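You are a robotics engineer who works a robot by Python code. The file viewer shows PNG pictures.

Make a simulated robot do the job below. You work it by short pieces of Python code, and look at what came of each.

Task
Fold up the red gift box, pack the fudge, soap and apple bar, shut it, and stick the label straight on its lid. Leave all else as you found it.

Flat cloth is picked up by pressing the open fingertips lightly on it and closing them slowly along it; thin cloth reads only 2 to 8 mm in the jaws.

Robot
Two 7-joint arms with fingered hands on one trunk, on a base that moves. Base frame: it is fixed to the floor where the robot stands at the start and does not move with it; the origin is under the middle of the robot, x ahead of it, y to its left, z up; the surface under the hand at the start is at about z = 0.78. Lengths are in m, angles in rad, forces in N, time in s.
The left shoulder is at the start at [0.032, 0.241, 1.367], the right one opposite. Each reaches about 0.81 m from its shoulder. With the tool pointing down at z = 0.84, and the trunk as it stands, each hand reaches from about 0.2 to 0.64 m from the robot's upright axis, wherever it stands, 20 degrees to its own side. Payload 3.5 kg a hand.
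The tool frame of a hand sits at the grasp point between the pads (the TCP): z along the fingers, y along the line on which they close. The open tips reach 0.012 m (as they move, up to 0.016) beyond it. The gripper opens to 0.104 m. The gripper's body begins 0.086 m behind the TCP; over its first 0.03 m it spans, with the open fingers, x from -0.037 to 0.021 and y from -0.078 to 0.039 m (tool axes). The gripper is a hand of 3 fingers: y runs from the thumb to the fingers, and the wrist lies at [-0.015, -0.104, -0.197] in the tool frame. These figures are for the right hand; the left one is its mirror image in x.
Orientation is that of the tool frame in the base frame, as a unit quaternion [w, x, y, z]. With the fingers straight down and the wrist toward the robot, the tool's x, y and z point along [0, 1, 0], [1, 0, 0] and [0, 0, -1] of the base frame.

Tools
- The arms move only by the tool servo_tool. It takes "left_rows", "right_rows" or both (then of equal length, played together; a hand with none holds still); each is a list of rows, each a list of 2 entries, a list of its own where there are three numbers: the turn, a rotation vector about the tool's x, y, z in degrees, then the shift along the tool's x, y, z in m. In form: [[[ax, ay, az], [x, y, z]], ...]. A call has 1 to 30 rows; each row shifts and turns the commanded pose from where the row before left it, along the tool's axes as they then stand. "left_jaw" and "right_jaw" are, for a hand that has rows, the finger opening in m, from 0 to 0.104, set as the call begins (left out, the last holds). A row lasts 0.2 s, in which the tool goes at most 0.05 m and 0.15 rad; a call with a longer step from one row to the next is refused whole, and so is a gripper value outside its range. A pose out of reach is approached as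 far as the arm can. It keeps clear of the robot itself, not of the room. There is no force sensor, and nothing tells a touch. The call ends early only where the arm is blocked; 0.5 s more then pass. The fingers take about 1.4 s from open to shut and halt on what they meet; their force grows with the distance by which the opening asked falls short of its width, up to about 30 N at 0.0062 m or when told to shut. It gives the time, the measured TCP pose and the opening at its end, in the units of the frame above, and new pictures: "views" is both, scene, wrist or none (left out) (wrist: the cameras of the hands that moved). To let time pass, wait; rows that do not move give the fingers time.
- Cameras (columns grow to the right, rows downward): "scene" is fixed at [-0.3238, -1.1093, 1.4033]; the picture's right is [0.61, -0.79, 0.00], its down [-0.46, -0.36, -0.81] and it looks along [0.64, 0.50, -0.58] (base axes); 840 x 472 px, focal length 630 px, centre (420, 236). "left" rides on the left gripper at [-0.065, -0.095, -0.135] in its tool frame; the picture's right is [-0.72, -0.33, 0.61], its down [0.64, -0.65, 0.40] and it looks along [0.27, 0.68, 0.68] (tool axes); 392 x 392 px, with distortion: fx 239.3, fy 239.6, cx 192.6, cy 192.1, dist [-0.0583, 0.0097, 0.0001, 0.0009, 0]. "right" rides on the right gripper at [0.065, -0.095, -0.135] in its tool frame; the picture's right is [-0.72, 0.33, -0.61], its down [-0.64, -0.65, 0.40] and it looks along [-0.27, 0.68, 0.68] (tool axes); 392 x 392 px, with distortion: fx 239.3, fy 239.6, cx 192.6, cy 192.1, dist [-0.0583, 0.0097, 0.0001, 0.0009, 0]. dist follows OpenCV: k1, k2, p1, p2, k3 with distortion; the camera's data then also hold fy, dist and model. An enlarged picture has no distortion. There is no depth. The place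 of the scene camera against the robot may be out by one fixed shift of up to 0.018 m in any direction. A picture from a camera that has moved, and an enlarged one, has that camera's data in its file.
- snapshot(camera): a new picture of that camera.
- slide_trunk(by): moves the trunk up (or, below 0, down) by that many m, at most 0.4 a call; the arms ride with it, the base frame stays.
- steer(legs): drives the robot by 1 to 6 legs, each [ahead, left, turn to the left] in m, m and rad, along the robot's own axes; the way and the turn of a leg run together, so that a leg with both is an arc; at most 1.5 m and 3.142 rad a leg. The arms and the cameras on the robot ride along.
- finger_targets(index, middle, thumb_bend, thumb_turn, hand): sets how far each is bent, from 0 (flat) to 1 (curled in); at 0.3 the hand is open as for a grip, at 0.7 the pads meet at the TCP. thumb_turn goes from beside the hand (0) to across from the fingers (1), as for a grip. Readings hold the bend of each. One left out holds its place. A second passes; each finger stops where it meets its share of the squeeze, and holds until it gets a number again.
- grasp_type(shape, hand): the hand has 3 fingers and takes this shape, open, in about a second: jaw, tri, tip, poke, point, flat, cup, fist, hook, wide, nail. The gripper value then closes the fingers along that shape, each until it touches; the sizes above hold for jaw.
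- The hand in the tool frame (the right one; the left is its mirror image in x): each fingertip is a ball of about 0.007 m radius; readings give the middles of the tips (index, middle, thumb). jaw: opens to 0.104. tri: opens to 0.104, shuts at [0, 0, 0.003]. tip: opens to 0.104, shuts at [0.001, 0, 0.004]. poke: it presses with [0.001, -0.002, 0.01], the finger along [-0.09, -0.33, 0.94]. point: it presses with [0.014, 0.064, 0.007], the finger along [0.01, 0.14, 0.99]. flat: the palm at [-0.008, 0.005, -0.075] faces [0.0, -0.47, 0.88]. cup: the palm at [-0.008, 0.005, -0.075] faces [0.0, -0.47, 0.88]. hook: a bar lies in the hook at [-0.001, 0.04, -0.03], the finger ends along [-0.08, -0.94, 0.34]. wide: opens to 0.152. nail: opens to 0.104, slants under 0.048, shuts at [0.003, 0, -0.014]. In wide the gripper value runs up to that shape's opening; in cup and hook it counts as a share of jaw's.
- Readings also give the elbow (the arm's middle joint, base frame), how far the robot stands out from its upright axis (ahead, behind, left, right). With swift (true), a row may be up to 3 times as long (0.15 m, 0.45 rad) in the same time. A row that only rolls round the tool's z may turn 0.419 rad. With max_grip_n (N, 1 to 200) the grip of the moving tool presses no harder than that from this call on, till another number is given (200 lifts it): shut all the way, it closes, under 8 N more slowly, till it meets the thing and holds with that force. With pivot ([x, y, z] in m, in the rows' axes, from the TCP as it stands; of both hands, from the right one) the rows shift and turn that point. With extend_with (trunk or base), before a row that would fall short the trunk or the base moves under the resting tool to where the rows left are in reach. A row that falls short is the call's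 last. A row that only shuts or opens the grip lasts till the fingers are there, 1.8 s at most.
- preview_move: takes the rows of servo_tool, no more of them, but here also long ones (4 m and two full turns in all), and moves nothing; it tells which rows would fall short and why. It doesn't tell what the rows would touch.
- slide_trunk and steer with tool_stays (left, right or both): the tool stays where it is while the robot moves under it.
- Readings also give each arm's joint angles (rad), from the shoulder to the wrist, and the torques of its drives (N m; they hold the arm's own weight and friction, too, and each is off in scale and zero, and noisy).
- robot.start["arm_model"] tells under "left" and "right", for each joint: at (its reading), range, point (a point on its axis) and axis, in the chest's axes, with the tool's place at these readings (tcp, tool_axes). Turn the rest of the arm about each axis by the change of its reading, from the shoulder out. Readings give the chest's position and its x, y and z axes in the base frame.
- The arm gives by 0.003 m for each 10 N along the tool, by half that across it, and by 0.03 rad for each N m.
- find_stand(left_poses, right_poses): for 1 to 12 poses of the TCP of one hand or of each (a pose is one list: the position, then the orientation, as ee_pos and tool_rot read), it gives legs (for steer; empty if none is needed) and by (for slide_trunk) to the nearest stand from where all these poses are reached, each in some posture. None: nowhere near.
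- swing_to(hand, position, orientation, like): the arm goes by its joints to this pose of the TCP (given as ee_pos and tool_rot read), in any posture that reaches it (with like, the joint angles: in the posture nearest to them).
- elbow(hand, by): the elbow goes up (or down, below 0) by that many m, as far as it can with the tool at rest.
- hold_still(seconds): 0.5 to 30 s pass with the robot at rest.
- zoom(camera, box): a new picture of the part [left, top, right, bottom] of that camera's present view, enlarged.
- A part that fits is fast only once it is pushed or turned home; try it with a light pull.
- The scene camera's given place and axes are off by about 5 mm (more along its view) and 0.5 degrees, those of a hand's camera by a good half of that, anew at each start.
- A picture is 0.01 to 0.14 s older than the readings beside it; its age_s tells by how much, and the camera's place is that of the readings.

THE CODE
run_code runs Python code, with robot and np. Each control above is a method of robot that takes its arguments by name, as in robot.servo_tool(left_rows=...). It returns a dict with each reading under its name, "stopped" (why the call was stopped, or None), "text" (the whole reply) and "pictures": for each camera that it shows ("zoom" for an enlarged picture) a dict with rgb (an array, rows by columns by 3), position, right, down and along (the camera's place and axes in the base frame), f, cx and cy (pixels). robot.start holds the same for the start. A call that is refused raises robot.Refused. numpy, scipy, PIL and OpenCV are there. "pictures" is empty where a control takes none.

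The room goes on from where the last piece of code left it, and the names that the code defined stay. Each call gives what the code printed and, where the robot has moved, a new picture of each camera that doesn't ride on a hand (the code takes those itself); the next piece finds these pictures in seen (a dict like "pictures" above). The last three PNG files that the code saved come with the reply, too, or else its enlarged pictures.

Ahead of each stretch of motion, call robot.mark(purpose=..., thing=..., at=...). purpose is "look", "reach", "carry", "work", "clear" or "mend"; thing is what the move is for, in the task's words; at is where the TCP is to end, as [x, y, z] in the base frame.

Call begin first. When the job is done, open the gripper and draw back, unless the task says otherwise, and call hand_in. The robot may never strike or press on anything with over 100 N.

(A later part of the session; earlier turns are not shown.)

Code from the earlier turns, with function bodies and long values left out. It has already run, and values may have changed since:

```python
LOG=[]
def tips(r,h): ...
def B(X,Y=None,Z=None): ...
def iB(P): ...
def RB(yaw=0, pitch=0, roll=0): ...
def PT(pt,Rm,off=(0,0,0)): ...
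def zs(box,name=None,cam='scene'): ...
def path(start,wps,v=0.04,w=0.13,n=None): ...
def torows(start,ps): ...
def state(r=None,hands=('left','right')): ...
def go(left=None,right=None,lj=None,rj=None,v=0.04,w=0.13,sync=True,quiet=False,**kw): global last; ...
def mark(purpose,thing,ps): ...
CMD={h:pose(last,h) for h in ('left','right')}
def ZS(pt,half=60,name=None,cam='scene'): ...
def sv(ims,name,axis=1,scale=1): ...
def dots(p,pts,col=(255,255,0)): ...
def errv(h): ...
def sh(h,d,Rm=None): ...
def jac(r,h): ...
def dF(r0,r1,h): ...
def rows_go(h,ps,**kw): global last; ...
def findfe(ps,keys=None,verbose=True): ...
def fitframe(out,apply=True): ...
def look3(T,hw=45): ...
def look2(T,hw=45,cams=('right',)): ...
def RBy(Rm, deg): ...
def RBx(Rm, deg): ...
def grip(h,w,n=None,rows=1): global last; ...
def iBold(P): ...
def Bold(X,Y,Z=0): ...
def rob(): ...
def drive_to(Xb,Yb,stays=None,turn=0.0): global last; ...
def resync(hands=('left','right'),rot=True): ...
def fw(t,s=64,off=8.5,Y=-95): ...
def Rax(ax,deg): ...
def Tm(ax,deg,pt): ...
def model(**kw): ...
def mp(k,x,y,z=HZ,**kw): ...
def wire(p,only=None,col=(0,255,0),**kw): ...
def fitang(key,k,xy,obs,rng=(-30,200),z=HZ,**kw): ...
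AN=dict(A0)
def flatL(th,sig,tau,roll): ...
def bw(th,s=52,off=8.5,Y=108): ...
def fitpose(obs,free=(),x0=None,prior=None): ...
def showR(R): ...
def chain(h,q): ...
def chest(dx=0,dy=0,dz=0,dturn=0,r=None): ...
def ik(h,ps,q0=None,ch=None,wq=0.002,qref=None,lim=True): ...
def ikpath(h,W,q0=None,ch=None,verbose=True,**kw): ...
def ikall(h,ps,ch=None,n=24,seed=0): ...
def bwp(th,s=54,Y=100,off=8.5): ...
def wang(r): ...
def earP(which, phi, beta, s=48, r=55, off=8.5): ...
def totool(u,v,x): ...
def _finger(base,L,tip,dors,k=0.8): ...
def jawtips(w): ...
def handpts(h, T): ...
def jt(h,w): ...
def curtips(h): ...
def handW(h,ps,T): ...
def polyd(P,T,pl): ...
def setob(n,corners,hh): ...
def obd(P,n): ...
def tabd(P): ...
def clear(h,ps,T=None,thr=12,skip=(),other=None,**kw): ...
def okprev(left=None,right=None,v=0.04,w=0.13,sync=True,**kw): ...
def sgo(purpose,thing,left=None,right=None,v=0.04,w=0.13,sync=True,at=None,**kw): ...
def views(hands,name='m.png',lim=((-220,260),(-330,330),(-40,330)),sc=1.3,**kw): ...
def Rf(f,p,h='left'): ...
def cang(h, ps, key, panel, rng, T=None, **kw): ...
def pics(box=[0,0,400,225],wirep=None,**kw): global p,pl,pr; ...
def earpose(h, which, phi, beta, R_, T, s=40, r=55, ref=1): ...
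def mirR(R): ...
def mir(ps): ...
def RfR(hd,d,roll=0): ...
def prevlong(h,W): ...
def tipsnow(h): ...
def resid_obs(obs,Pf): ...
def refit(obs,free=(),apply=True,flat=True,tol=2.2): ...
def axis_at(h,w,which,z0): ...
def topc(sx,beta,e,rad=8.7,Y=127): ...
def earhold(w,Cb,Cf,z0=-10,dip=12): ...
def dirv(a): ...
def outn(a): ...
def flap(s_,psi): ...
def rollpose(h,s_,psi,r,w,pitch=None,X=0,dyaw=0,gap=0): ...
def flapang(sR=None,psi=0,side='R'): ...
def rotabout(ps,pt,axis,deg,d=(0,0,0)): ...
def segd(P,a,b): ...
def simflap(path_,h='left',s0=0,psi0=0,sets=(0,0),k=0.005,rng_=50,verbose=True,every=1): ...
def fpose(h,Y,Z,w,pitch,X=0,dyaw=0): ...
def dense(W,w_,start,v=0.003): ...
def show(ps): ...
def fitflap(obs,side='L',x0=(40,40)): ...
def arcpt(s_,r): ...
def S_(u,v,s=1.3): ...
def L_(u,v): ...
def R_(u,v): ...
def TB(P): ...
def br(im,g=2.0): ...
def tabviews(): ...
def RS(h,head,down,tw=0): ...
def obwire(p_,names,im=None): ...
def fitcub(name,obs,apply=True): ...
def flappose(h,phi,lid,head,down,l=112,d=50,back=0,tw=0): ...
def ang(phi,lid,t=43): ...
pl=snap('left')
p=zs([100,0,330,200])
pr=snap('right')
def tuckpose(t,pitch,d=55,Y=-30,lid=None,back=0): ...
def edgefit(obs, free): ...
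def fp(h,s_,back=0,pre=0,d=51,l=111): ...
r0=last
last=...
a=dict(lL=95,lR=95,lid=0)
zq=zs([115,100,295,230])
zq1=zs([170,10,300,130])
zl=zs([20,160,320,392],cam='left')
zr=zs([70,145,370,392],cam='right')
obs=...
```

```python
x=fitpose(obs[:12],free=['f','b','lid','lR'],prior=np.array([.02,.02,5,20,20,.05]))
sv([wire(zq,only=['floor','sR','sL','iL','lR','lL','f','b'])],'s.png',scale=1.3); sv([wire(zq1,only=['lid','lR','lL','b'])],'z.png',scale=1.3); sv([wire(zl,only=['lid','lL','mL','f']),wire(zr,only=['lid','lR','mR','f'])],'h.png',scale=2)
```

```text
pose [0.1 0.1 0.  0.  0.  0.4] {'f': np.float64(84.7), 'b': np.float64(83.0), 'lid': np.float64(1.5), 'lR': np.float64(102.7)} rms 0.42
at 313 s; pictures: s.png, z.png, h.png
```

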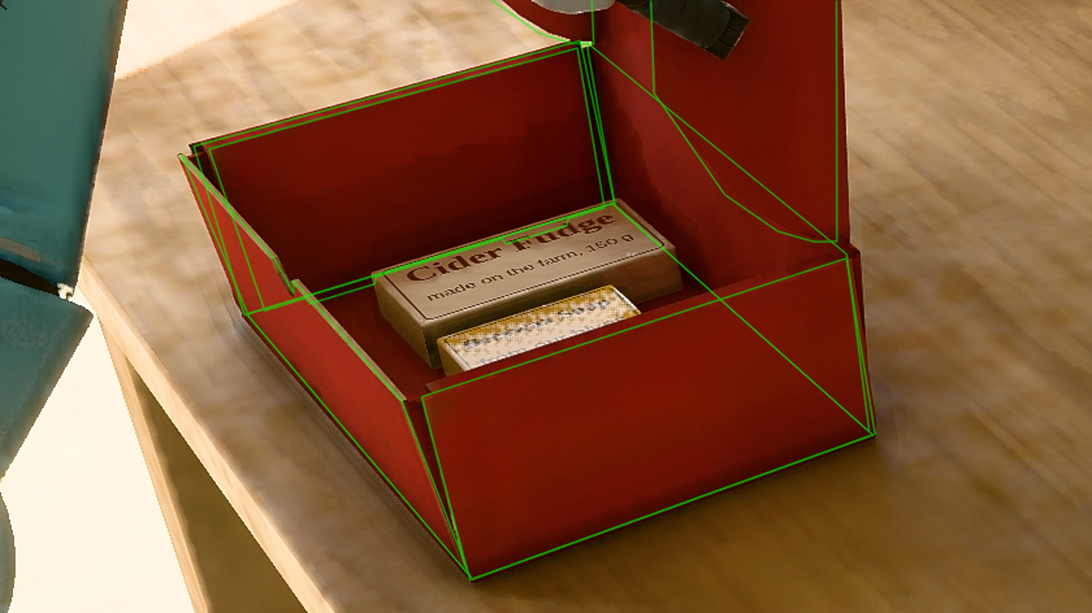

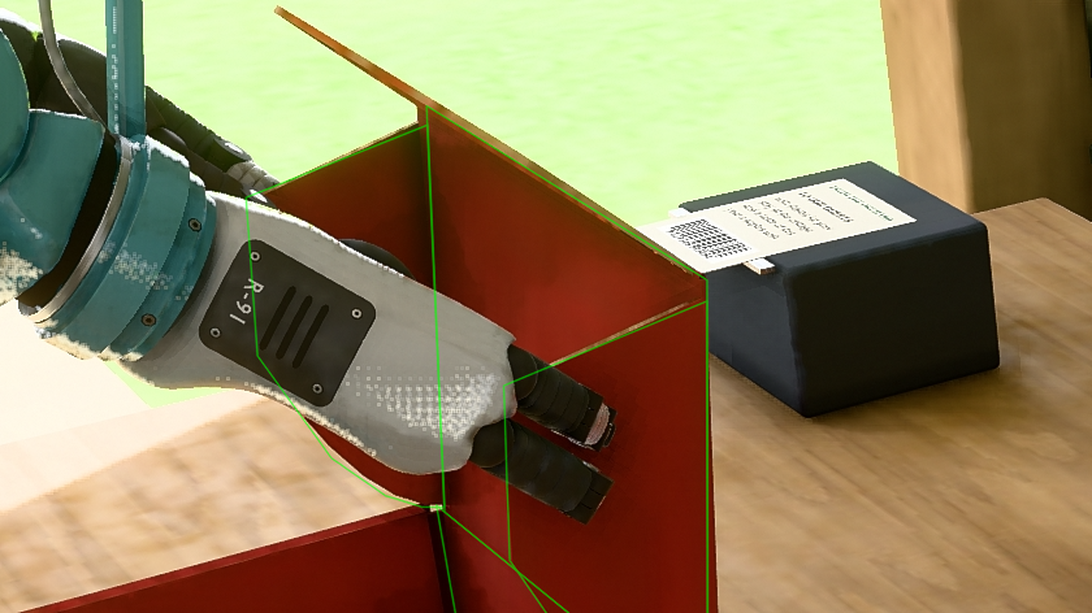

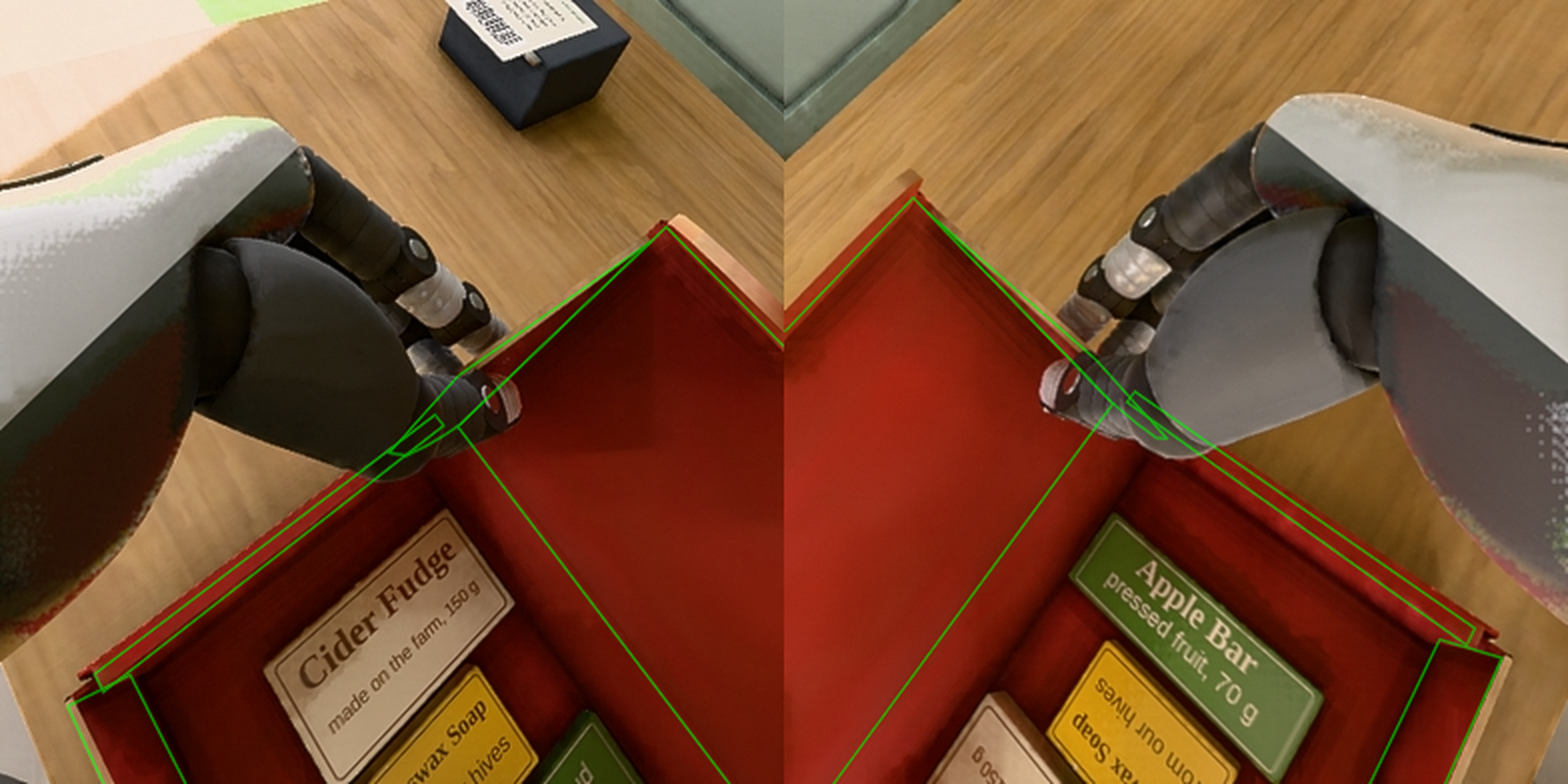

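```python
AN.update(b=84.0,lid=0.5,f=84.8,lL=95,lR=96)
HG=mp('lid',159,0,1.4); print('hinge',HG)
P0={h:iB(CMD[h][0]) for h in CMD}
def lidpose(h,da,down,Y):
    v=P0[h]-HG; c,s_=np.cos(np.radians(da)),np.sin(np.radians(da))
    X=HG[0]+v[0]*c-v[2]*s_; Z=HG[2]+v[0]*s_+v[2]*c
    return (B(X,Y if h=='left' else -Y,Z),RS(h,4,down,-28))
WLl=[lidpose('left',da,dn,Y) for da,dn,Y in ((1,42,101),(12,40,101),(24,38,101))]; WRl=[lidpose('right',da,dn,Y) for da,dn,Y in ((1,42,101),(12,40,101),(24,38,101))]
print([iB(w[0]).round() for w in WLl])
print(clear('left',WLl[-1],thr=60,skip=('lL','lid'),other=(WRl[-1],None),lid=24))
sgo('work','red gift box: lower the lid with its flaps inside',left=WLl,right=WRl,v=0.009,w=0.08,at=lidpose('left',49,34,101))
print(dF(r0,last,'left'),dF(r0,last,'right'))
a=dict(lid=24.5)
pics([60,0,400,230],wirep=['tuck','lid','lR','lL','sR','floor'],**a)
sv([wire(pl,only=['lL','lR','lid'],**a),wire(pr,only=['lL','lR','lid'],**a)],'h.png',scale=2)
```

```text
hinge [89.15322013  0.         78.97270784]
[array([ 46., 101., 195.]), array([ 25., 101., 185.]), array([  4., 101., 169.])]
{'tuck': 't1 34'}
7 rows: every row is in reach
t 315.2 stopped None
  left tcp [  5.7 106.9 170.8] err [1.5 5.9 1.4] rot err [-1.4 -0.6 -0.1] w 0.0015 elbow [-321.  317.  166.]
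    tips box [[18.9, 112.9, 171.1], [5.3, 111.9, 157.6], [2.1, 94.1, 172.6]] tool [[-8.1, 10.6, 5.8], [10.9, 7.8, 4.4], [0.3, -13.1, 2.9]]
    q [0.524, 0.251, -0.806, 2.105, -0.288, -1.646, 2.335] tau [5.51, -3.32, -1.7, 4.08, 2.27, 1.61, -0.4]
  right tcp [   2.3 -105.7  173.5] err [-0.8 -4.7  4.6] rot err [-1.5  0.4  0.1] w 0.0045 elbow [-348. -285.  149.]
    tips box [[14.8, -112.7, 174.2], [3.2, -112.4, 159.7], [0.3, -93.7, 175.9]] tool [[7.9, 11.0, 4.6], [-10.7, 10.0, 4.8], [1.1, -11.9, 3.3]]
    q [0.363, 0.272, -0.592, 2.217, -0.295, -1.6, 2.182] tau [5.4, -3.08, -1.64, 4.31, 1.75, 1.25, -0.19]
[1.7 9.1 4.5] [ 2.1 -8.5  3.9]
at 315 s; pictures: scene, s.png, h.png
```

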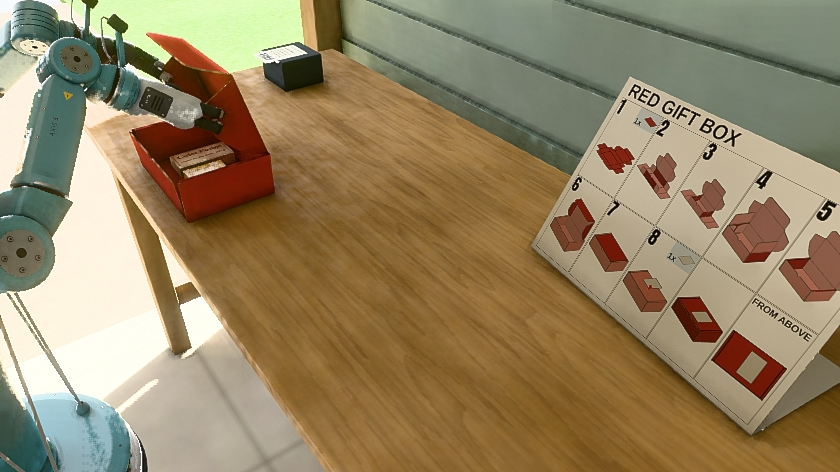

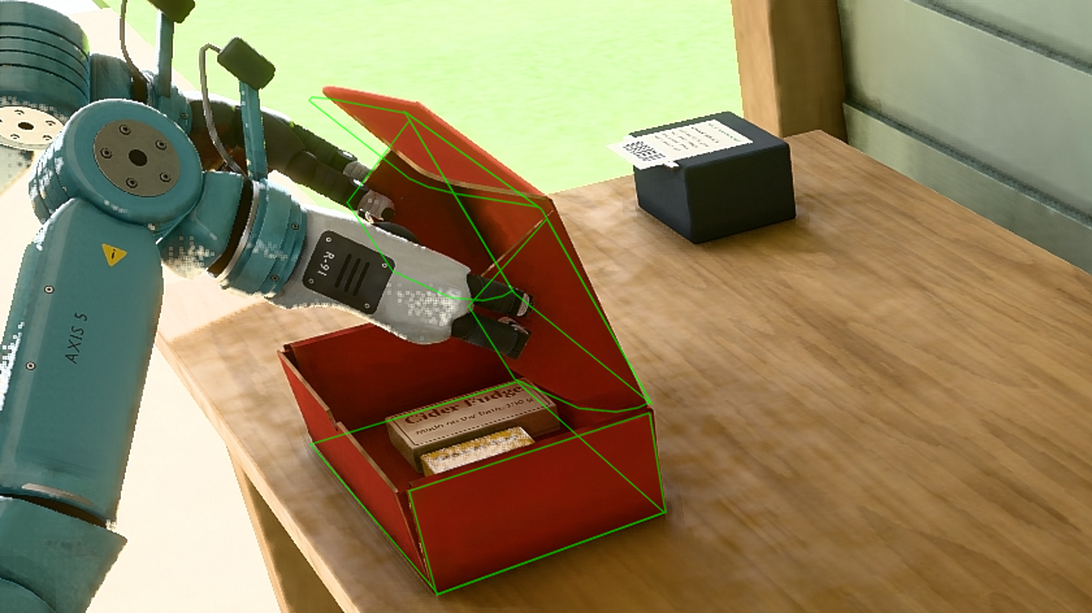

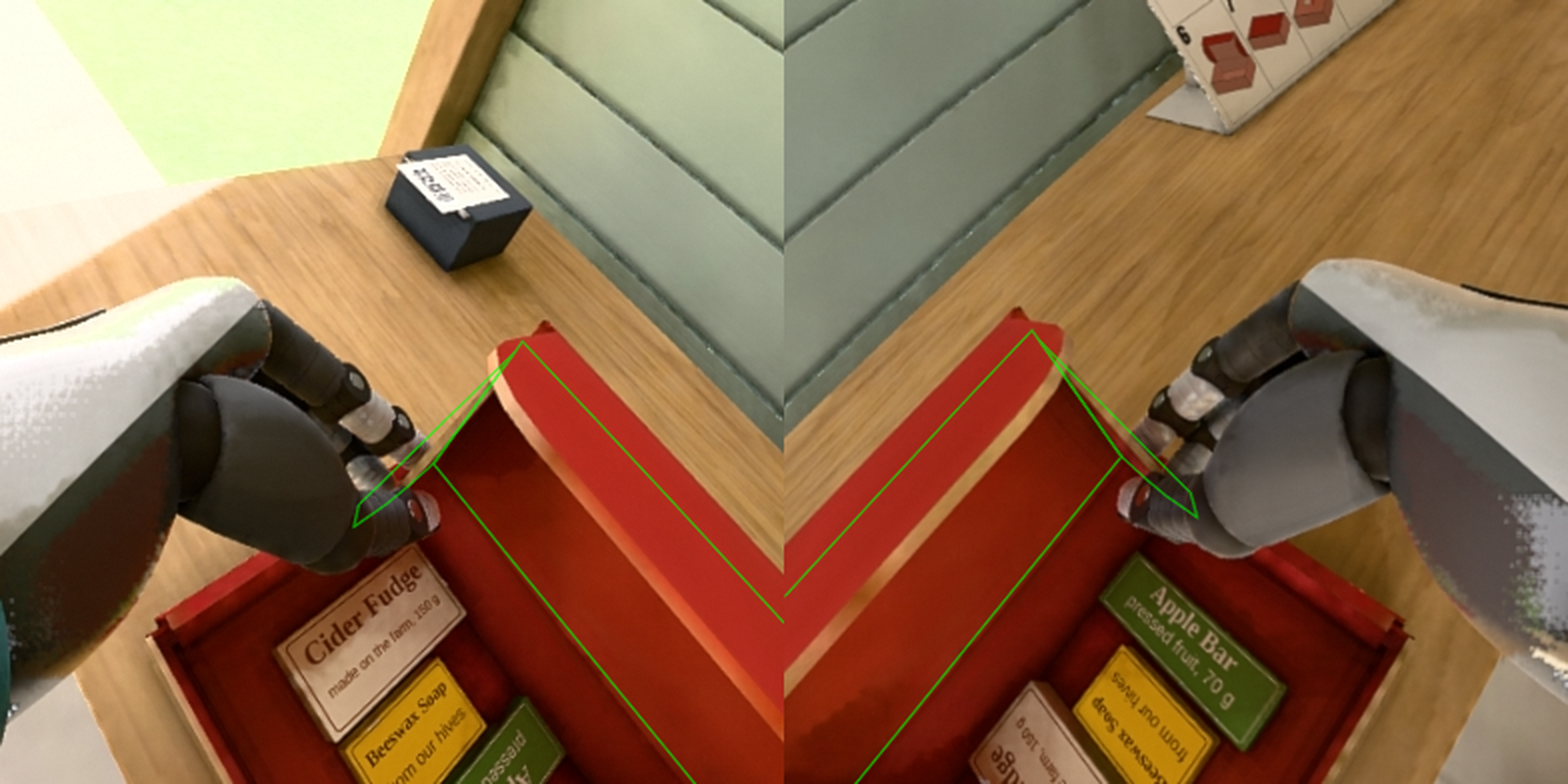

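```python
WLl=[lidpose('left',da,dn,Y) for da,dn,Y in ((38,36,102),(53,33,103))]; WRl=[lidpose('right',da,dn,Y) for da,dn,Y in ((38,36,102),(53,33,103))]
print(clear('left',WLl[-1],thr=30,skip=('lL','lid'),other=(WRl[-1],None),lid=49))
sgo('work','red gift box: lower the lid with its flaps inside',left=WLl,right=WRl,v=0.009,w=0.08)
print(dF(r0,last,'left'),dF(r0,last,'right'))
a=dict(lid=48)
pics([60,0,400,230],wirep=['tuck','lid','lR','lL','sR','floor'],**a)
sv([wire(pl,only=['tuck','lid','mL','f'],**a),wire(pr,only=['tuck','lid','mR','f'],**a)],'h.png',scale=2)
```

```text
{'tuck': 't1 18', 'efL': 'm2 19', 'sL': 'm2 16', 'mL': 'm2 15', 'iL': 'm2 16'}
7 rows: every row is in reach
t 317.1 stopped None
  left tcp [-29.  106.4 117. ] err [-0.   3.4  0.1] rot err [-0.9 -0.2  0.1] w 0.0008 elbow [-373.  342.  150.]
    tips box [[-16.6, 109.9, 119.1], [-32.1, 109.0, 105.7], [-31.6, 94.3, 119.2]] tool [[-8.3, 8.0, 6.1], [11.3, 3.7, 1.9], [-0.9, -12.1, 3.2]]
    q [0.346, 0.34, -0.906, 2.103, -0.483, -1.452, 2.501] tau [5.38, -1.15, 0.69, 4.71, 0.44, 1.28, -0.16]
  right tcp [ -29.3 -104.8  117.3] err [ 0.4 -1.8  1.3] rot err [-0.8  0.4 -0.2] w 0.0046 elbow [-413. -306.  140.]
    tips box [[-17.0, -110.7, 118.8], [-28.7, -109.9, 103.8], [-30.6, -93.9, 119.6]] tool [[7.7, 10.2, 5.1], [-11.2, 8.0, 4.3], [1.7, -10.5, 3.5]]
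    q [0.148, 0.354, -0.66, 2.197, -0.48, -1.339, 2.356] tau [3.51, -0.45, -0.18, 4.6, 0.51, 0.78, -0.07]
[ 4.8  2.1 -1.3] [ 8.8 -1.9  0. ]
at 317 s; pictures: scene, s.png, h.png
```

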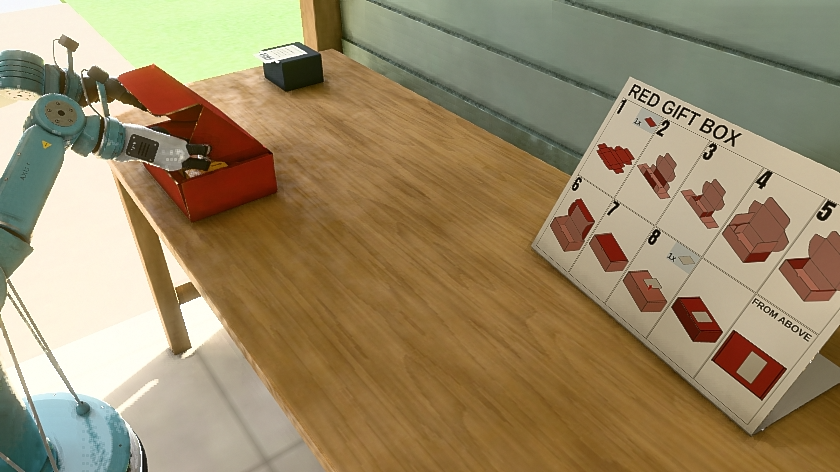

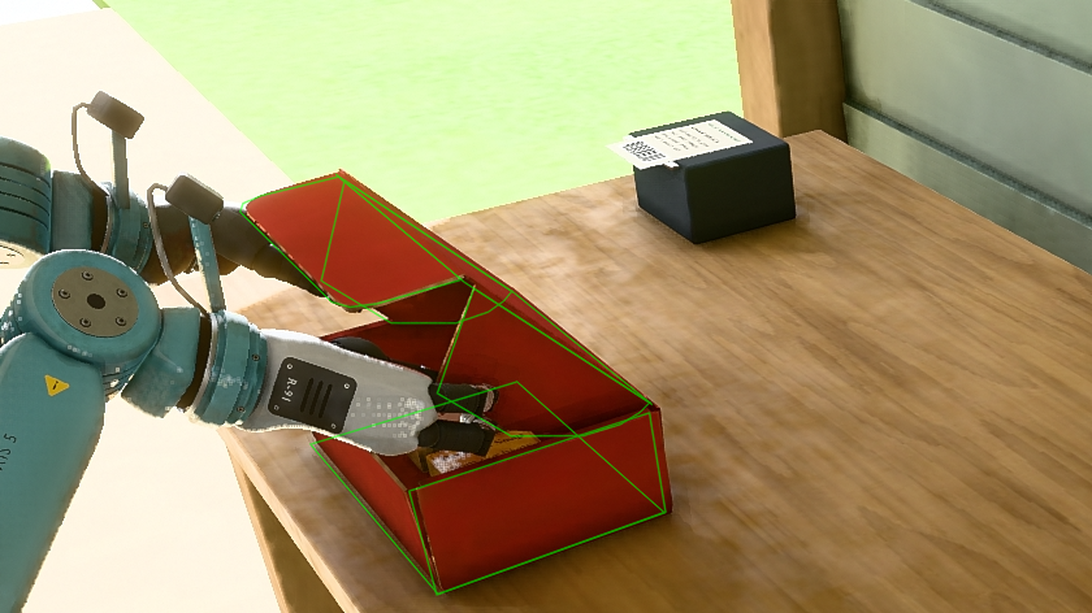

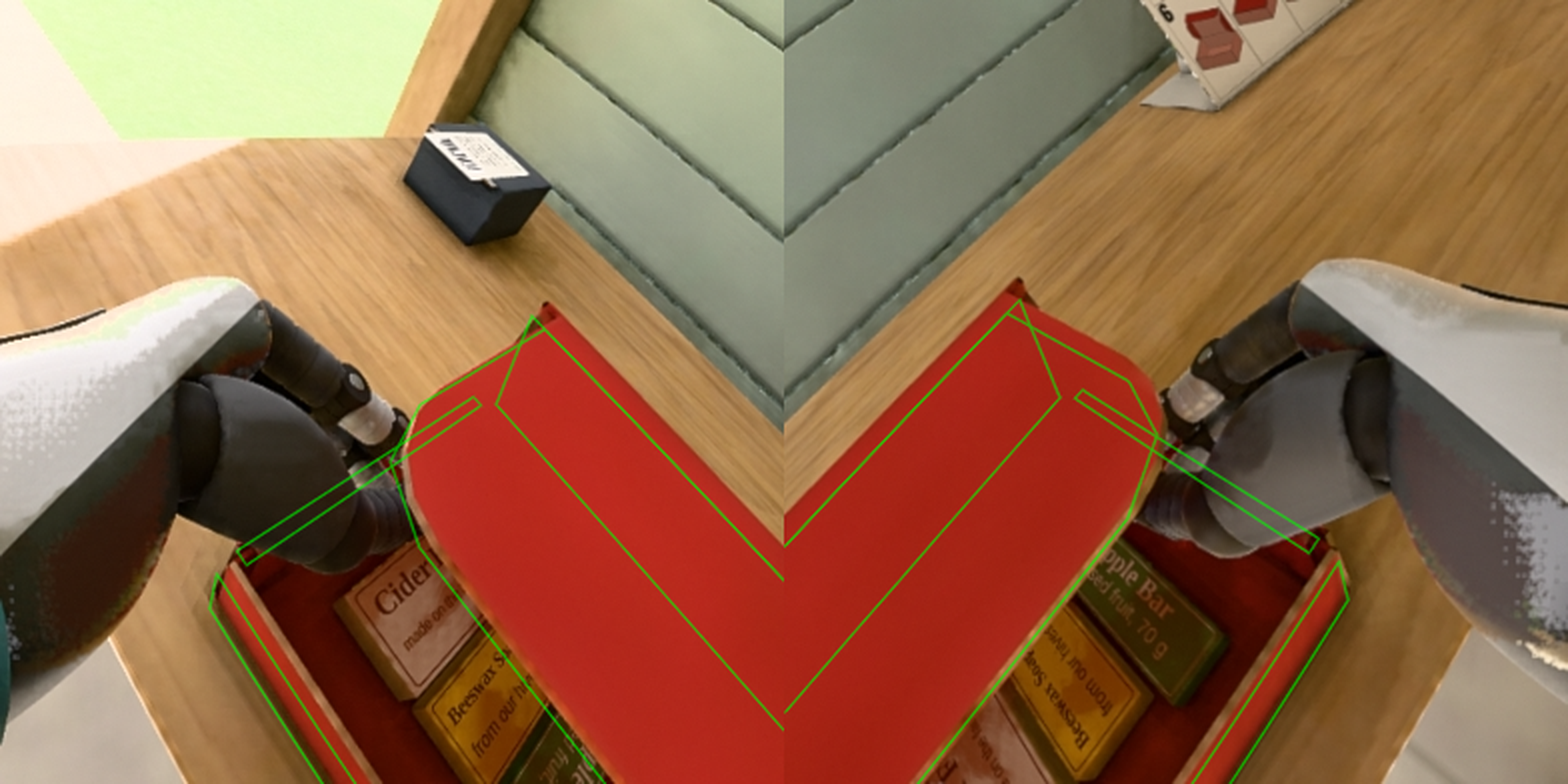

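```python
zq=zs([115,50,305,235]); sv([zq['rgb']],'s.png',scale=1.3)
zq2=zs([150,85,250,150]); sv([br(zq2['rgb'],1.7)],'z.png',scale=1.0)
sv([pl['rgb'],pr['rgb']],'h.png',scale=2)
```

```text
at 317 s; pictures: s.png, z.png, h.png
```

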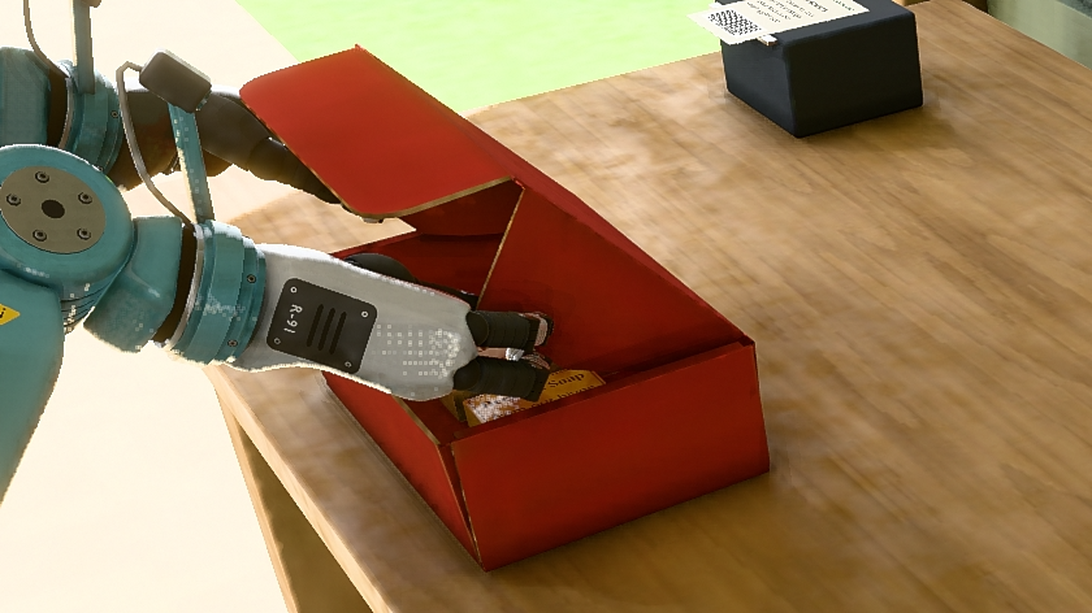

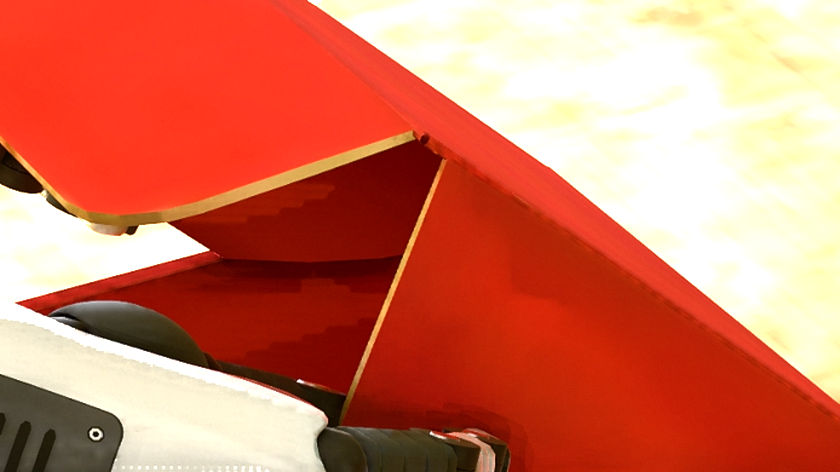

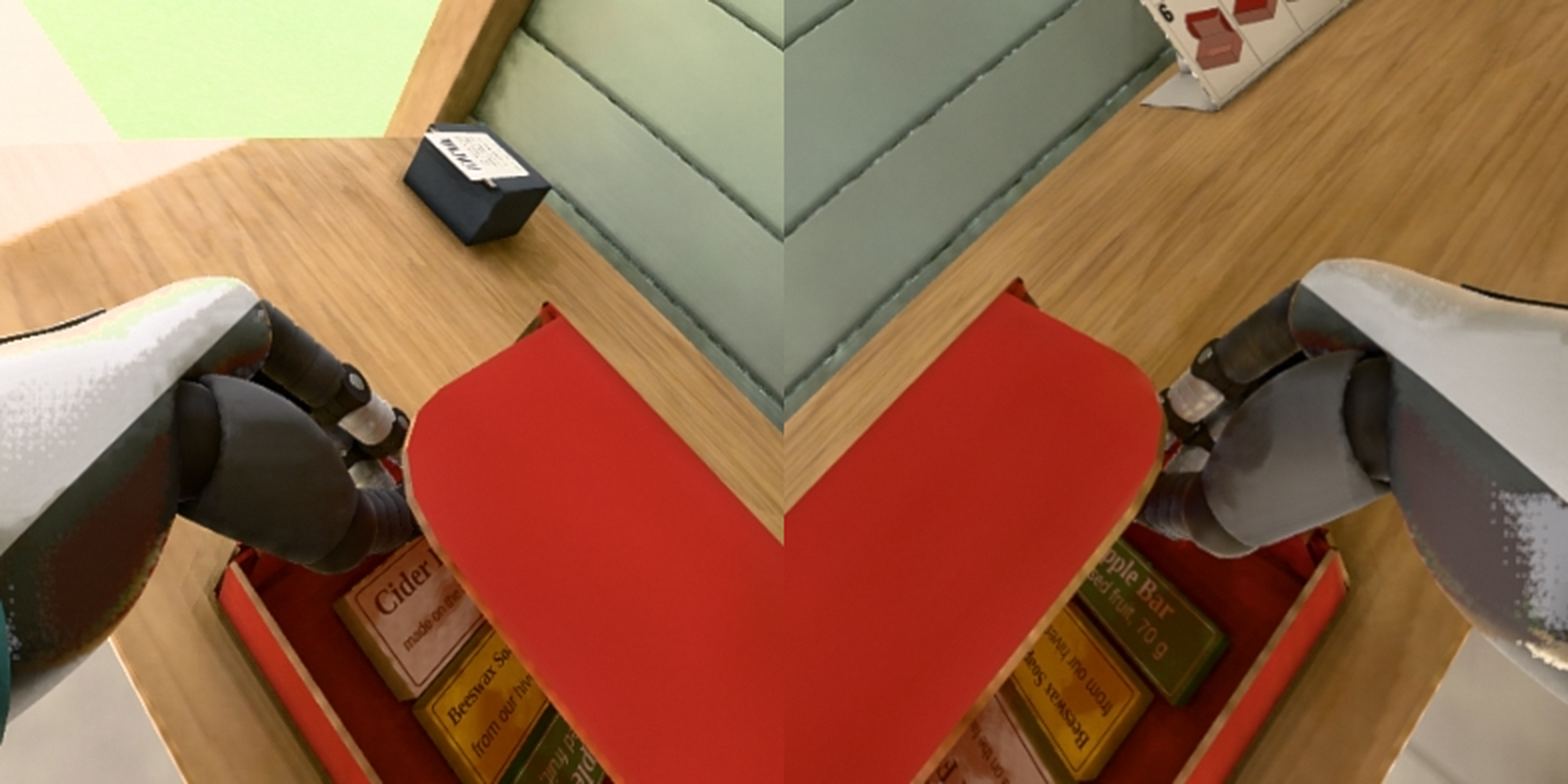

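```python
AN.update(lid=47,lL=100,lR=100)
obs=[(zq,S_(769,470),'floor',(82,-126,0)),(zq,S_(486,572),'floor',(-82,-126,0)),(zq,S_(452,445),'sR',(-82,-203,0)),(zq,S_(438,445),'f',(-158.5,-122,1.4)),(zq,S_(753,340),'b',(159,-122,0)),
(zq,S_(357,45),'lid',(317,114,0)),(zq,S_(512,178),'tuck',(317,-109,1.4)),(zq,S_(523,187),'lR',(310,-114,1.4)),(zq,S_(381,220),'tuck',(383,-103,1.4)),(zq,S_(240,90),'tuck',(383,103,1.4)),(zq2,(222,259),'lL',(227,182,2.8)),
(pl,L_(546,303),'lid',(317,114,0)),(pl,L_(232,560),'f',(-158.5,122,1.4)),(pr,R_(1019,279),'lid',(317,-114,0)),(pr,R_(1336,550),'f',(-158.5,-122,1.4))]
x=refit(obs,free=['f','lid','tuck'],apply=True); state(); print(AN)
T_=iB(tips(last,'left')); M_=np.linalg.inv(model(**AN)['lid'][0]); print((np.c_[T_,np.ones(3)]@M_.T)[:,:3].round(1))
T_=iB(tips(last,'right')); print((np.c_[T_,np.ones(3)]@M_.T)[:,:3].round(1))
```

```text
pose [ 1.9 -0.9  0.2  0.  -0.   0.2] {'f': np.float64(86.8), 'lid': np.float64(47.3), 'tuck': np.float64(53.1)} rms 1.19
  res [2.4, 2.8, 1.9, 0.2, 1.7, 0.5, 0.7, 2.8, 1.5, 1.2, 2.6, 1.4, 3.3, 3.6, 3.0]
  applied
t 317.1 stopped None
  left tcp [-30.5 107.4 117. ] err [-0.   3.4  0.1] rot err [-0.9 -0.2  0.1] w 0.0008 elbow [-373.  344.  150.]
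    tips box [[-18.0, 110.8, 119.1], [-33.5, 110.1, 105.7], [-33.1, 95.3, 119.2]] tool [[-8.3, 8.0, 6.1], [11.3, 3.7, 1.9], [-0.9, -12.1, 3.2]]
    q [0.346, 0.34, -0.906, 2.103, -0.483, -1.452, 2.501] tau [5.38, -1.15, 0.69, 4.71, 0.44, 1.28, -0.16]
  right tcp [ -31.6 -103.8  117.3] err [ 0.4 -1.8  1.3] rot err [-0.8  0.4 -0.2] w 0.0046 elbow [-416. -303.  140.]
    tips box [[-19.3, -109.7, 118.8], [-31.0, -108.9, 103.8], [-32.8, -92.9, 119.6]] tool [[7.7, 10.2, 5.1], [-11.2, 8.0, 4.3], [1.7, -10.5, 3.5]]
    q [0.148, 0.354, -0.66, 2.197, -0.48, -1.339, 2.356] tau [3.51, -0.45, -0.18, 4.6, 0.51, 0.78, -0.07]
{'f': np.float64(86.79250213956325), 'b': 84.0, 'lid': np.float64(47.34451194152043), 'tuck': np.float64(53.064744852383924), 'efL': 90, 'efR': 90, 'ebL': 90, 'ebR': 90, 'sL': 90, 'sR': 90, 'mL': 90.0, 'mR': 90, 'iL': 90.0, 'iR': 90, 'lL': 100, 'lR': 100}
[[259.9 110.8  55.4]
 [260.1 110.1  75.9]
 [270.   95.3  66.6]]
[[ 260.6 -109.7   56.5]
 [ 257.  -108.9   75.2]
 [ 270.1  -92.9   66.1]]
at 317 s; pictures: none, as the robot has not moved
```

```python
AN.update(f=85.0,lL=88,lR=88)
def nosepose(lid,t,d,pitch,w,Y=0):
    c=mp('tuck',317+d,Y,-7.5,lid=lid,tuck=t); T=jt('right',w)
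    return PT(c,RB(0,pitch,0),T[2])
def armpts(h,pts):
    out=[]
    for a,b,r in ((pts[3],pts[5],45),):
        for t in np.linspace(0,1,9): out.append((a*(1-t)+b*t,r))
    return out
def armclear(h,ps,q0=None,**kw):
    q,e,pts=ik(h,ps,q0); A=armpts(h,pts); P_=np.array([a for a,_ in A]); a=dict(AN); a.update(kw)
    d=min((polyd(P_,Tm_,pl_)-45).min() for k,(Tm_,pl_) in model(**a).items()); return q,e,pts,d
NS=[(47,53,58,22),(47,70,56,19),(48,88,53,16),(49,104,50,14),(58,104,50,23),(67,104,50,32),(76,102,49,41)]
WN=[nosepose(*s_,0.054) for s_ in NS]
for s_,ps in zip(NS,WN): print(s_,iB(ps[0]).round(),clear('right',ps,jt('right',0.054),thr=20,lid=s_[0],tuck=s_[1]))
qL=np.array([0.9,0.3,-0.5,1.1,1.1,-1.4,-1.0])
for yaw,roll,pitch,Y,w in ((-90,15,0,20,0.0),(-75,15,0,20,0),(-65,10,0,25,0),(-80,25,0,15,0.05),(-90,28,0,10,0.06),(-90,25,-10,20,0)):
    Rm=RB(yaw,pitch,roll)
    for X in np.arange(140,90,-1.):
        ps=(B(X,Y,45),Rm); c=clear('left',ps,jt('left',w),thr=0.5)
        if c: break
    q,e,pts,d=armclear('left',ps,qL)
    print(yaw,roll,pitch,w,'X',X,c,'q',q.round(2),round(e,1),'elb',pts[3].round(),'arm',round(d),clear('left',ps,jt('left',w),thr=40,skip=('b','floor','table','fudge','soap','apple'),other=(WN[0],jt('right',0.054))))
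```

```text
(47, 53, 58, 22) [-42.  -0. 219.] {'tuck': 't3 0'}
(47, 70, 56, 19) [-38.  -0. 201.] {'lid': 'm3 5', 'tuck': 't3 -0'}
(48, 88, 53, 16) [-30.   0. 182.] {'lid': 'm3 0', 'tuck': 't3 0'}
(49, 104, 50, 14) [-20.  -0. 169.] {'lid': 'm3 1', 'tuck': 't3 0'}
(58, 104, 50, 23) [-33.  -0. 151.] {'lid': 'm3 1', 'tuck': 't3 0'}
(67, 104, 50, 32) [-42.   0. 131.] {'lid': 'm3 1', 'tuck': 't3 0'}
(76, 102, 49, 41) [-51.  -0. 111.] {'f': 't3 8', 'lid': 'm3 1', 'tuck': 't3 0'}
-90 15 0 0.0 X 140.0 {'lid': 'cam -1', 'lL': 'cam 0'} q [ 1.26 -0.2  -0.56  0.2   1.1  -0.94 -1.65] 17.7 elb [-178.  193.  332.] arm 32 {'lid': 'cam -1', 'tuck': 'cam 40', 'lL': 'cam 0'}
-75 15 0 0 X 140.0 {'lid': 'cam -19', 'lL': 'cam -3'} q [ 1.25 -0.22 -0.59  0.22  1.   -0.82 -1.34] 2.8 elb [-181.  186.  329.] arm 25 {'lid': 'cam -19', 'tuck': 'cam 17', 'lL': 'cam -3'}
-65 10 0 0 X 140.0 {'lid': 'cam -15'} q [ 1.26 -0.22 -0.61  0.22  0.96 -0.81 -1.1 ] 2.5 elb [-180.  186.  330.] arm 27 {'lid': 'cam -15', 'tuck': 'cam 11', 'lL': 'cam 11'}
-80 25 0 0.05 X 140.0 {'lid': 'cam -8', 'lL': 'cam -5'} q [ 1.07 -0.11 -0.68  0.63  0.87 -0.83 -1.25] 0.1 elb [-200.  216.  275.] arm 2 {'lid': 'cam -8', 'tuck': 'cam 29', 'lL': 'cam -5'}
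-90 28 0 0.06 X 140.0 {'lid': 'cam -9', 'lL': 'cam -17'} q [ 1.1  -0.13 -0.63  0.53  1.01 -0.85 -1.58] 0.1 elb [-196.  211.  284.] arm 5 {'lid': 'cam -9', 'tuck': 'wrist 39', 'lL': 'cam -17', 'mL': 'cam 39', 'iL': 'cam 40'}
-90 25 -10 0 X 140.0 {'lid': 'cam -16', 'lL': 'cam -7'} q [ 1.18 -0.19 -0.73  0.44  0.87 -0.88 -1.37] 0.2 elb [-188.  193.  306.] arm 18 {'lid': 'cam -16', 'tuck': 'cam 20', 'lL': 'cam -7'}
at 317 s; pictures: none, as the robot has not moved
```

```python
RLh,RRh=CMD['left'][1],CMD['right'][1]
outL=(B(-30.5,117.5,116.5),RLh); outR=(B(-32,-116,116.5),RRh)
WRx=[(B(-58,-126,119),RRh),(B(-78,-172,135),RB(-62,-16,46)),(B(-72,-170,205),RB(-25,6,22)),(B(-55,-70,248),RB(-4,21,3)),(B(-46,-5,240),RB(0,22,0)),nosepose(47,50,58,22,0.054)]
pth=path(outR,WRx,0.012,0.1)
for i,ps in enumerate(pth): 
    c=clear('right',ps,jt('right',0.03 if i<3 else 0.054),thr=14,other=(outL,None))
    if c: print(i,iB(ps[0]).round(),c)
_=ikpath('right',[outR]+WRx+WN); prevlong('right',[outR]+WRx+WN)
```

```text
0 [ -44. -120.  117.] {'lR': 't3 12'}
29 [-41.  -0. 222.] {'tuck': 't3 4'}
 q [ 0.14  0.4  -0.63  2.21 -0.43 -1.31  2.36] e 0.0 elbow [-417. -319.  147.] wrist [-227. -129.  225.]
 q [ 0.05  0.45 -0.62  2.3  -0.45 -1.32  2.38] e 0.0 elbow [-440. -333.  151.] wrist [-253. -139.  228.]
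 q [ 0.11  0.78 -0.51  2.45  0.02 -1.36  2.15] e 0.0 elbow [-419. -420.  207.] wrist [-248. -210.  276.]
 q [ 0.6   0.81 -0.64  2.51  0.33 -1.74  1.57] e 0.0 elbow [-321. -423.  247.] wrist [-220. -193.  371.]
 q [ 0.99  0.47 -1.06  2.4   0.08 -1.97  1.23] e 0.0 elbow [-221. -327.  261.] wrist [-224.  -81.  394.]
 q [ 1.05  0.28 -1.18  2.23  0.01 -1.95  1.21] e 0.0 elbow [-201. -272.  262.] wrist [-217.  -20.  384.]
 q [ 1.03  0.29 -1.21  2.19 -0.02 -1.9   1.23] e 0.0 elbow [-205. -272.  256.] wrist [-212.  -15.  366.]
 q [ 1.02  0.29 -1.22  2.19 -0.03 -1.89  1.23] e 0.0 elbow [-207. -273.  254.] wrist [-212.  -15.  363.]
 q [ 1.    0.29 -1.2   2.15  0.01 -1.85  1.23] e 0.0 elbow [-211. -275.  249.] wrist [-201.  -15.  353.]
 q [ 0.98  0.3  -1.19  2.09  0.05 -1.8   1.23] e 0.0 elbow [-214. -276.  246.] wrist [-185.  -15.  342.]
 q [ 0.98  0.3  -1.18  2.02  0.08 -1.75  1.22] e 0.0 elbow [-214. -276.  245.] wrist [-169.  -15.  335.]
 q [ 0.91  0.34 -1.31  2.08 -0.17 -1.71  1.31] e 0.0 elbow [-231. -287.  229.] wrist [-206.  -15.  291.]
 q [ 0.85  0.36 -1.45  2.06 -0.43 -1.66  1.42] e 0.0 elbow [-247. -293.  215.] wrist [-236.  -15.  243.]
 q [ 0.8   0.36 -1.58  1.99 -0.69 -1.63  1.55] e 0.0 elbow [-262. -295.  203.] wrist [-259.  -15.  191.]
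every row is in reach
at 317 s; pictures: scene
```

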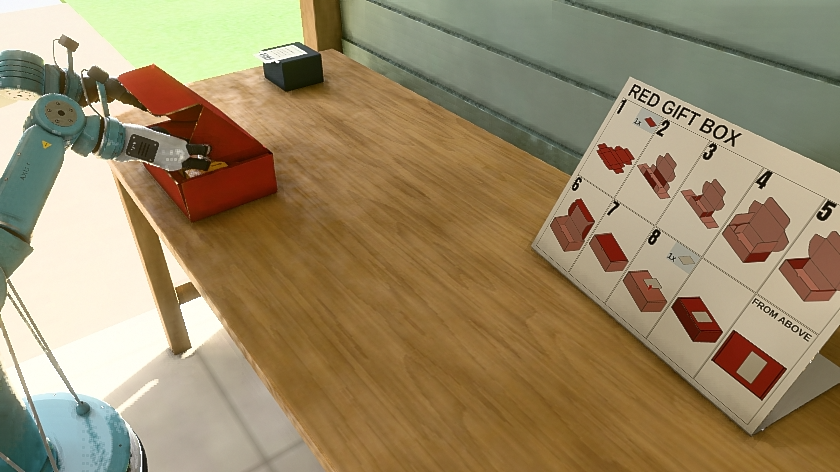

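```python
WRx=[(B(-56,-127,119),RRh),(B(-58,-178,135),RB(-66,-18,48)),(B(-35,-180,205),RB(-28,4,24)),(B(-32,-75,250),RB(-4,19,3)),(B(-42,-5,243),RB(0,22,0))]
pth=path(outR,WRx,0.012,0.1)
for i,ps in enumerate(pth): 
    c=clear('right',ps,jt('right',0.034),thr=14,other=(outL,None))
    if c: print(i,iB(ps[0]).round(),c)
sgo('work','red gift box: let the lid flaps rest on the walls',left=[outL],right=[outR],v=0.006,w=0.1)
mark('clear','red gift box: right lid flap',WRx[1])
grip('right',0.034,200)
sgo('reach','red gift box: tuck',right=WRx,v=0.025,w=0.14)
pics([100,20,330,240],wirep=['tuck','lid','lR','sR','floor','f'])
sv([wire(pl,only=['tuck','lid','mL','f']),wire(pr,only=['tuck','lid'])],'h.png',scale=2)
```

```text
0 [ -45. -121.  117.] {'lR': 't3 13'}
3 rows: every row is in reach
t 318.1 stopped None
  left tcp [-30.5 118.5 116.1] err [-0.   1.  -0.4] rot err [-0.6 -0.2 -0. ] w 0.0025 elbow [-379.  355.  149.]
    tips box [[-18.9, 121.2, 118.2], [-34.2, 120.1, 104.8], [-32.5, 107.9, 118.1]] tool [[-8.0, 7.0, 5.9], [11.5, 2.5, 2.0], [-1.0, -10.5, 3.1]]
    q [0.333, 0.377, -0.881, 2.117, -0.454, -1.426, 2.501] tau [5.41, 0.25, 1.62, 3.29, 0.14, 0.58, -0.14]
  right tcp [ -32.9 -115.9  118.2] err [-0.9  0.1  1.7] rot err [-0.5  0.  -0. ] w 0.0026 elbow [-415. -318.  149.]
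    tips box [[-21.6, -122.0, 118.1], [-35.2, -118.0, 106.4], [-34.5, -107.8, 119.9]] tool [[5.8, 10.3, 5.0], [-11.2, 3.8, 3.0], [0.9, -8.1, 2.2]]
    q [0.141, 0.403, -0.641, 2.211, -0.436, -1.323, 2.368] tau [4.56, 0.51, 1.03, 4.84, -0.01, 0.63, -0.04]
grip right 0.0313 None t 319.7
18 rows: every row is in reach
t 323.8 stopped None
  right tcp [-42.1  -5.2 242.8] err [-0.1 -0.2 -0.2] rot err [-0.2 -0.1  0. ] w 0.0313 elbow [-193. -274.  273.]
    tips box [[-18.3, 1.2, 248.0], [-18.8, -16.4, 248.3], [-63.3, -5.6, 229.8]] tool [[6.4, 24.0, 4.2], [-11.2, 23.7, 3.8], [-0.4, -24.5, 4.0]]
    q [1.1, 0.288, -1.206, 2.224, 0.045, -1.951, 1.246] tau [10.06, -1.18, 4.43, 3.39, -0.6, 0.34, 0.23]
at 324 s; pictures: scene, s.png, h.png
```

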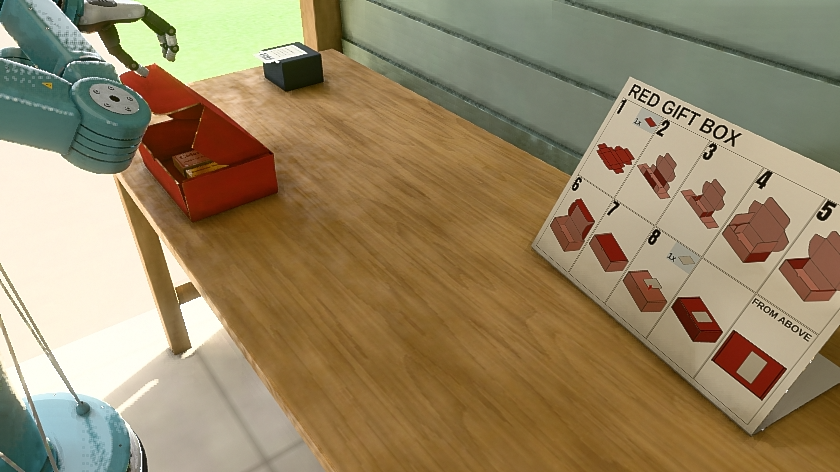

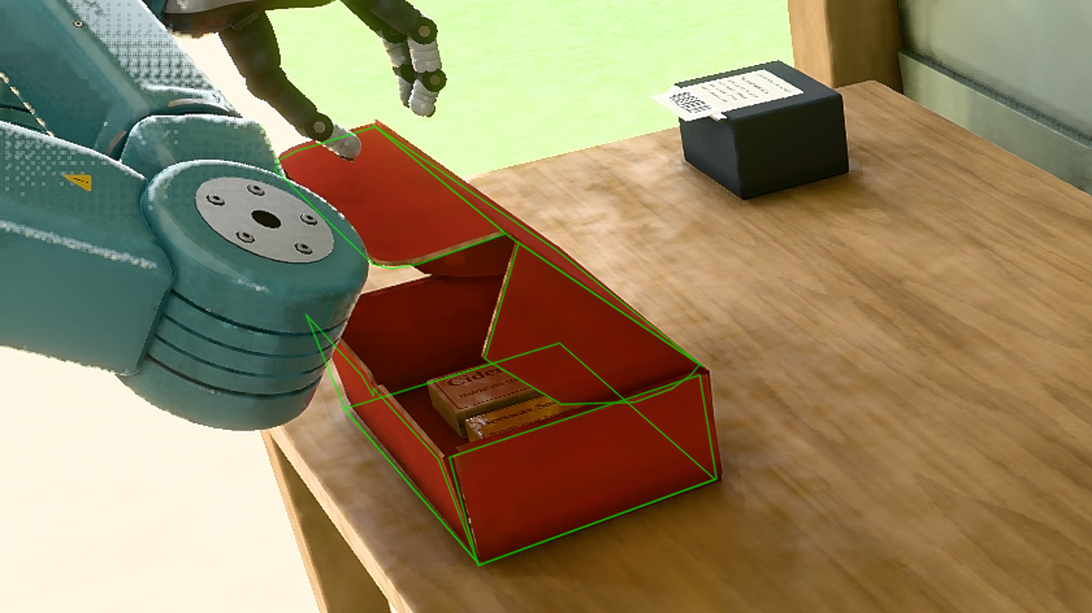

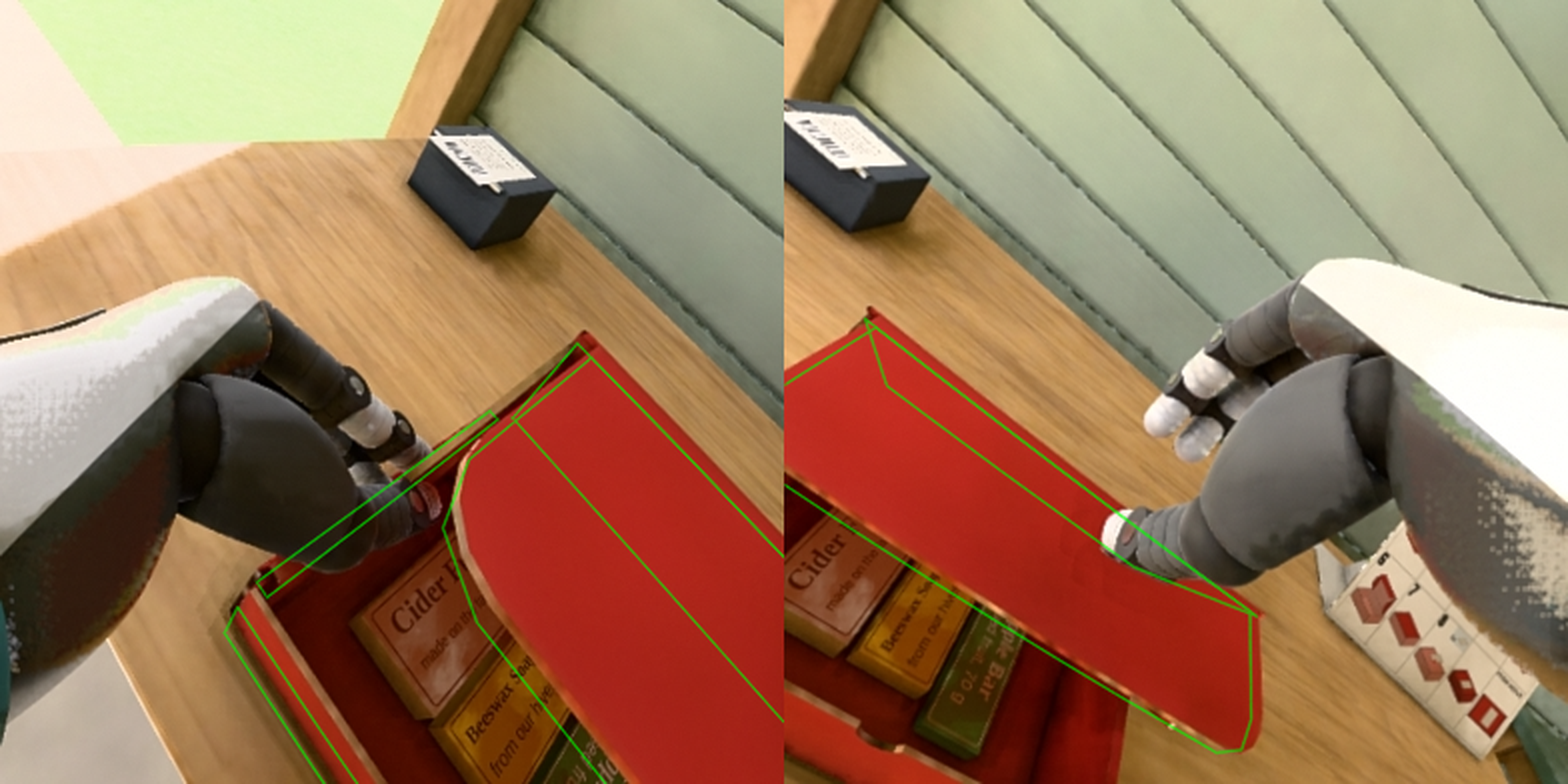

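```python
obs=[(p,S_(721,479),'floor',(82,-126,0)),(p,S_(481,563),'floor',(-82,-126,0)),(p,S_(453,457),'sR',(-82,-203,0)),(p,S_(442,457),'f',(-158.5,-122,1.4)),(p,S_(709,370),'b',(159,-122,0)),
(p,S_(378,120),'lid',(317,114,0)),(p,S_(503,233),'tuck',(317,-109,1.4)),(p,S_(484,358),'lR',(286,-182,1.4)),
(pl,L_(583,331),'lid',(317,114,0)),(pl,L_(247,590),'f',(-158.5,122,1.4)),(pl,L_(462,458),'tuck',(369,109,0)),(pr,R_(871,308),'lid',(317,114,0)),(pr,R_(1262,612),'lid',(317,-114,0)),(pr,R_(1262,718),'tuck',(369,-109,0))]
x=refit(obs,free=['f','b','lid','tuck'],apply=False)
x=refit(obs,free=['lid','tuck'],apply=True)
sv([wire(p,only=['tuck','lid','lR','sR','floor','f'])],'s.png',scale=1.3)
sv([wire(pl,only=['tuck','lid','mL','f']),wire(pr,only=['tuck','lid','f'])],'h.png',scale=2)
```

```text
pose [ 3.9 -0.1  0.1 -0.  -0.  -0.5] {'f': np.float64(85.3), 'b': np.float64(86.9), 'lid': np.float64(44.1), 'tuck': np.float64(53.2)} rms 0.95
  res [0.8, 1.8, 0.7, 0.2, 0.8, 1.8, 0.9, 1.3, 1.1, 1.6, 3.8, 1.7, 2.0, 3.3]
pose [ 2.6  0.   0.3 -0.  -0.  -0.5] {'lid': np.float64(47.6), 'tuck': np.float64(52.0)} rms 1.25
  res [1.7, 2.1, 1.1, 1.6, 1.6, 1.2, 1.8, 1.0, 1.2, 2.5, 4.1, 2.1, 3.1, 4.2]
  applied
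at 324 s; pictures: s.png, h.png
```

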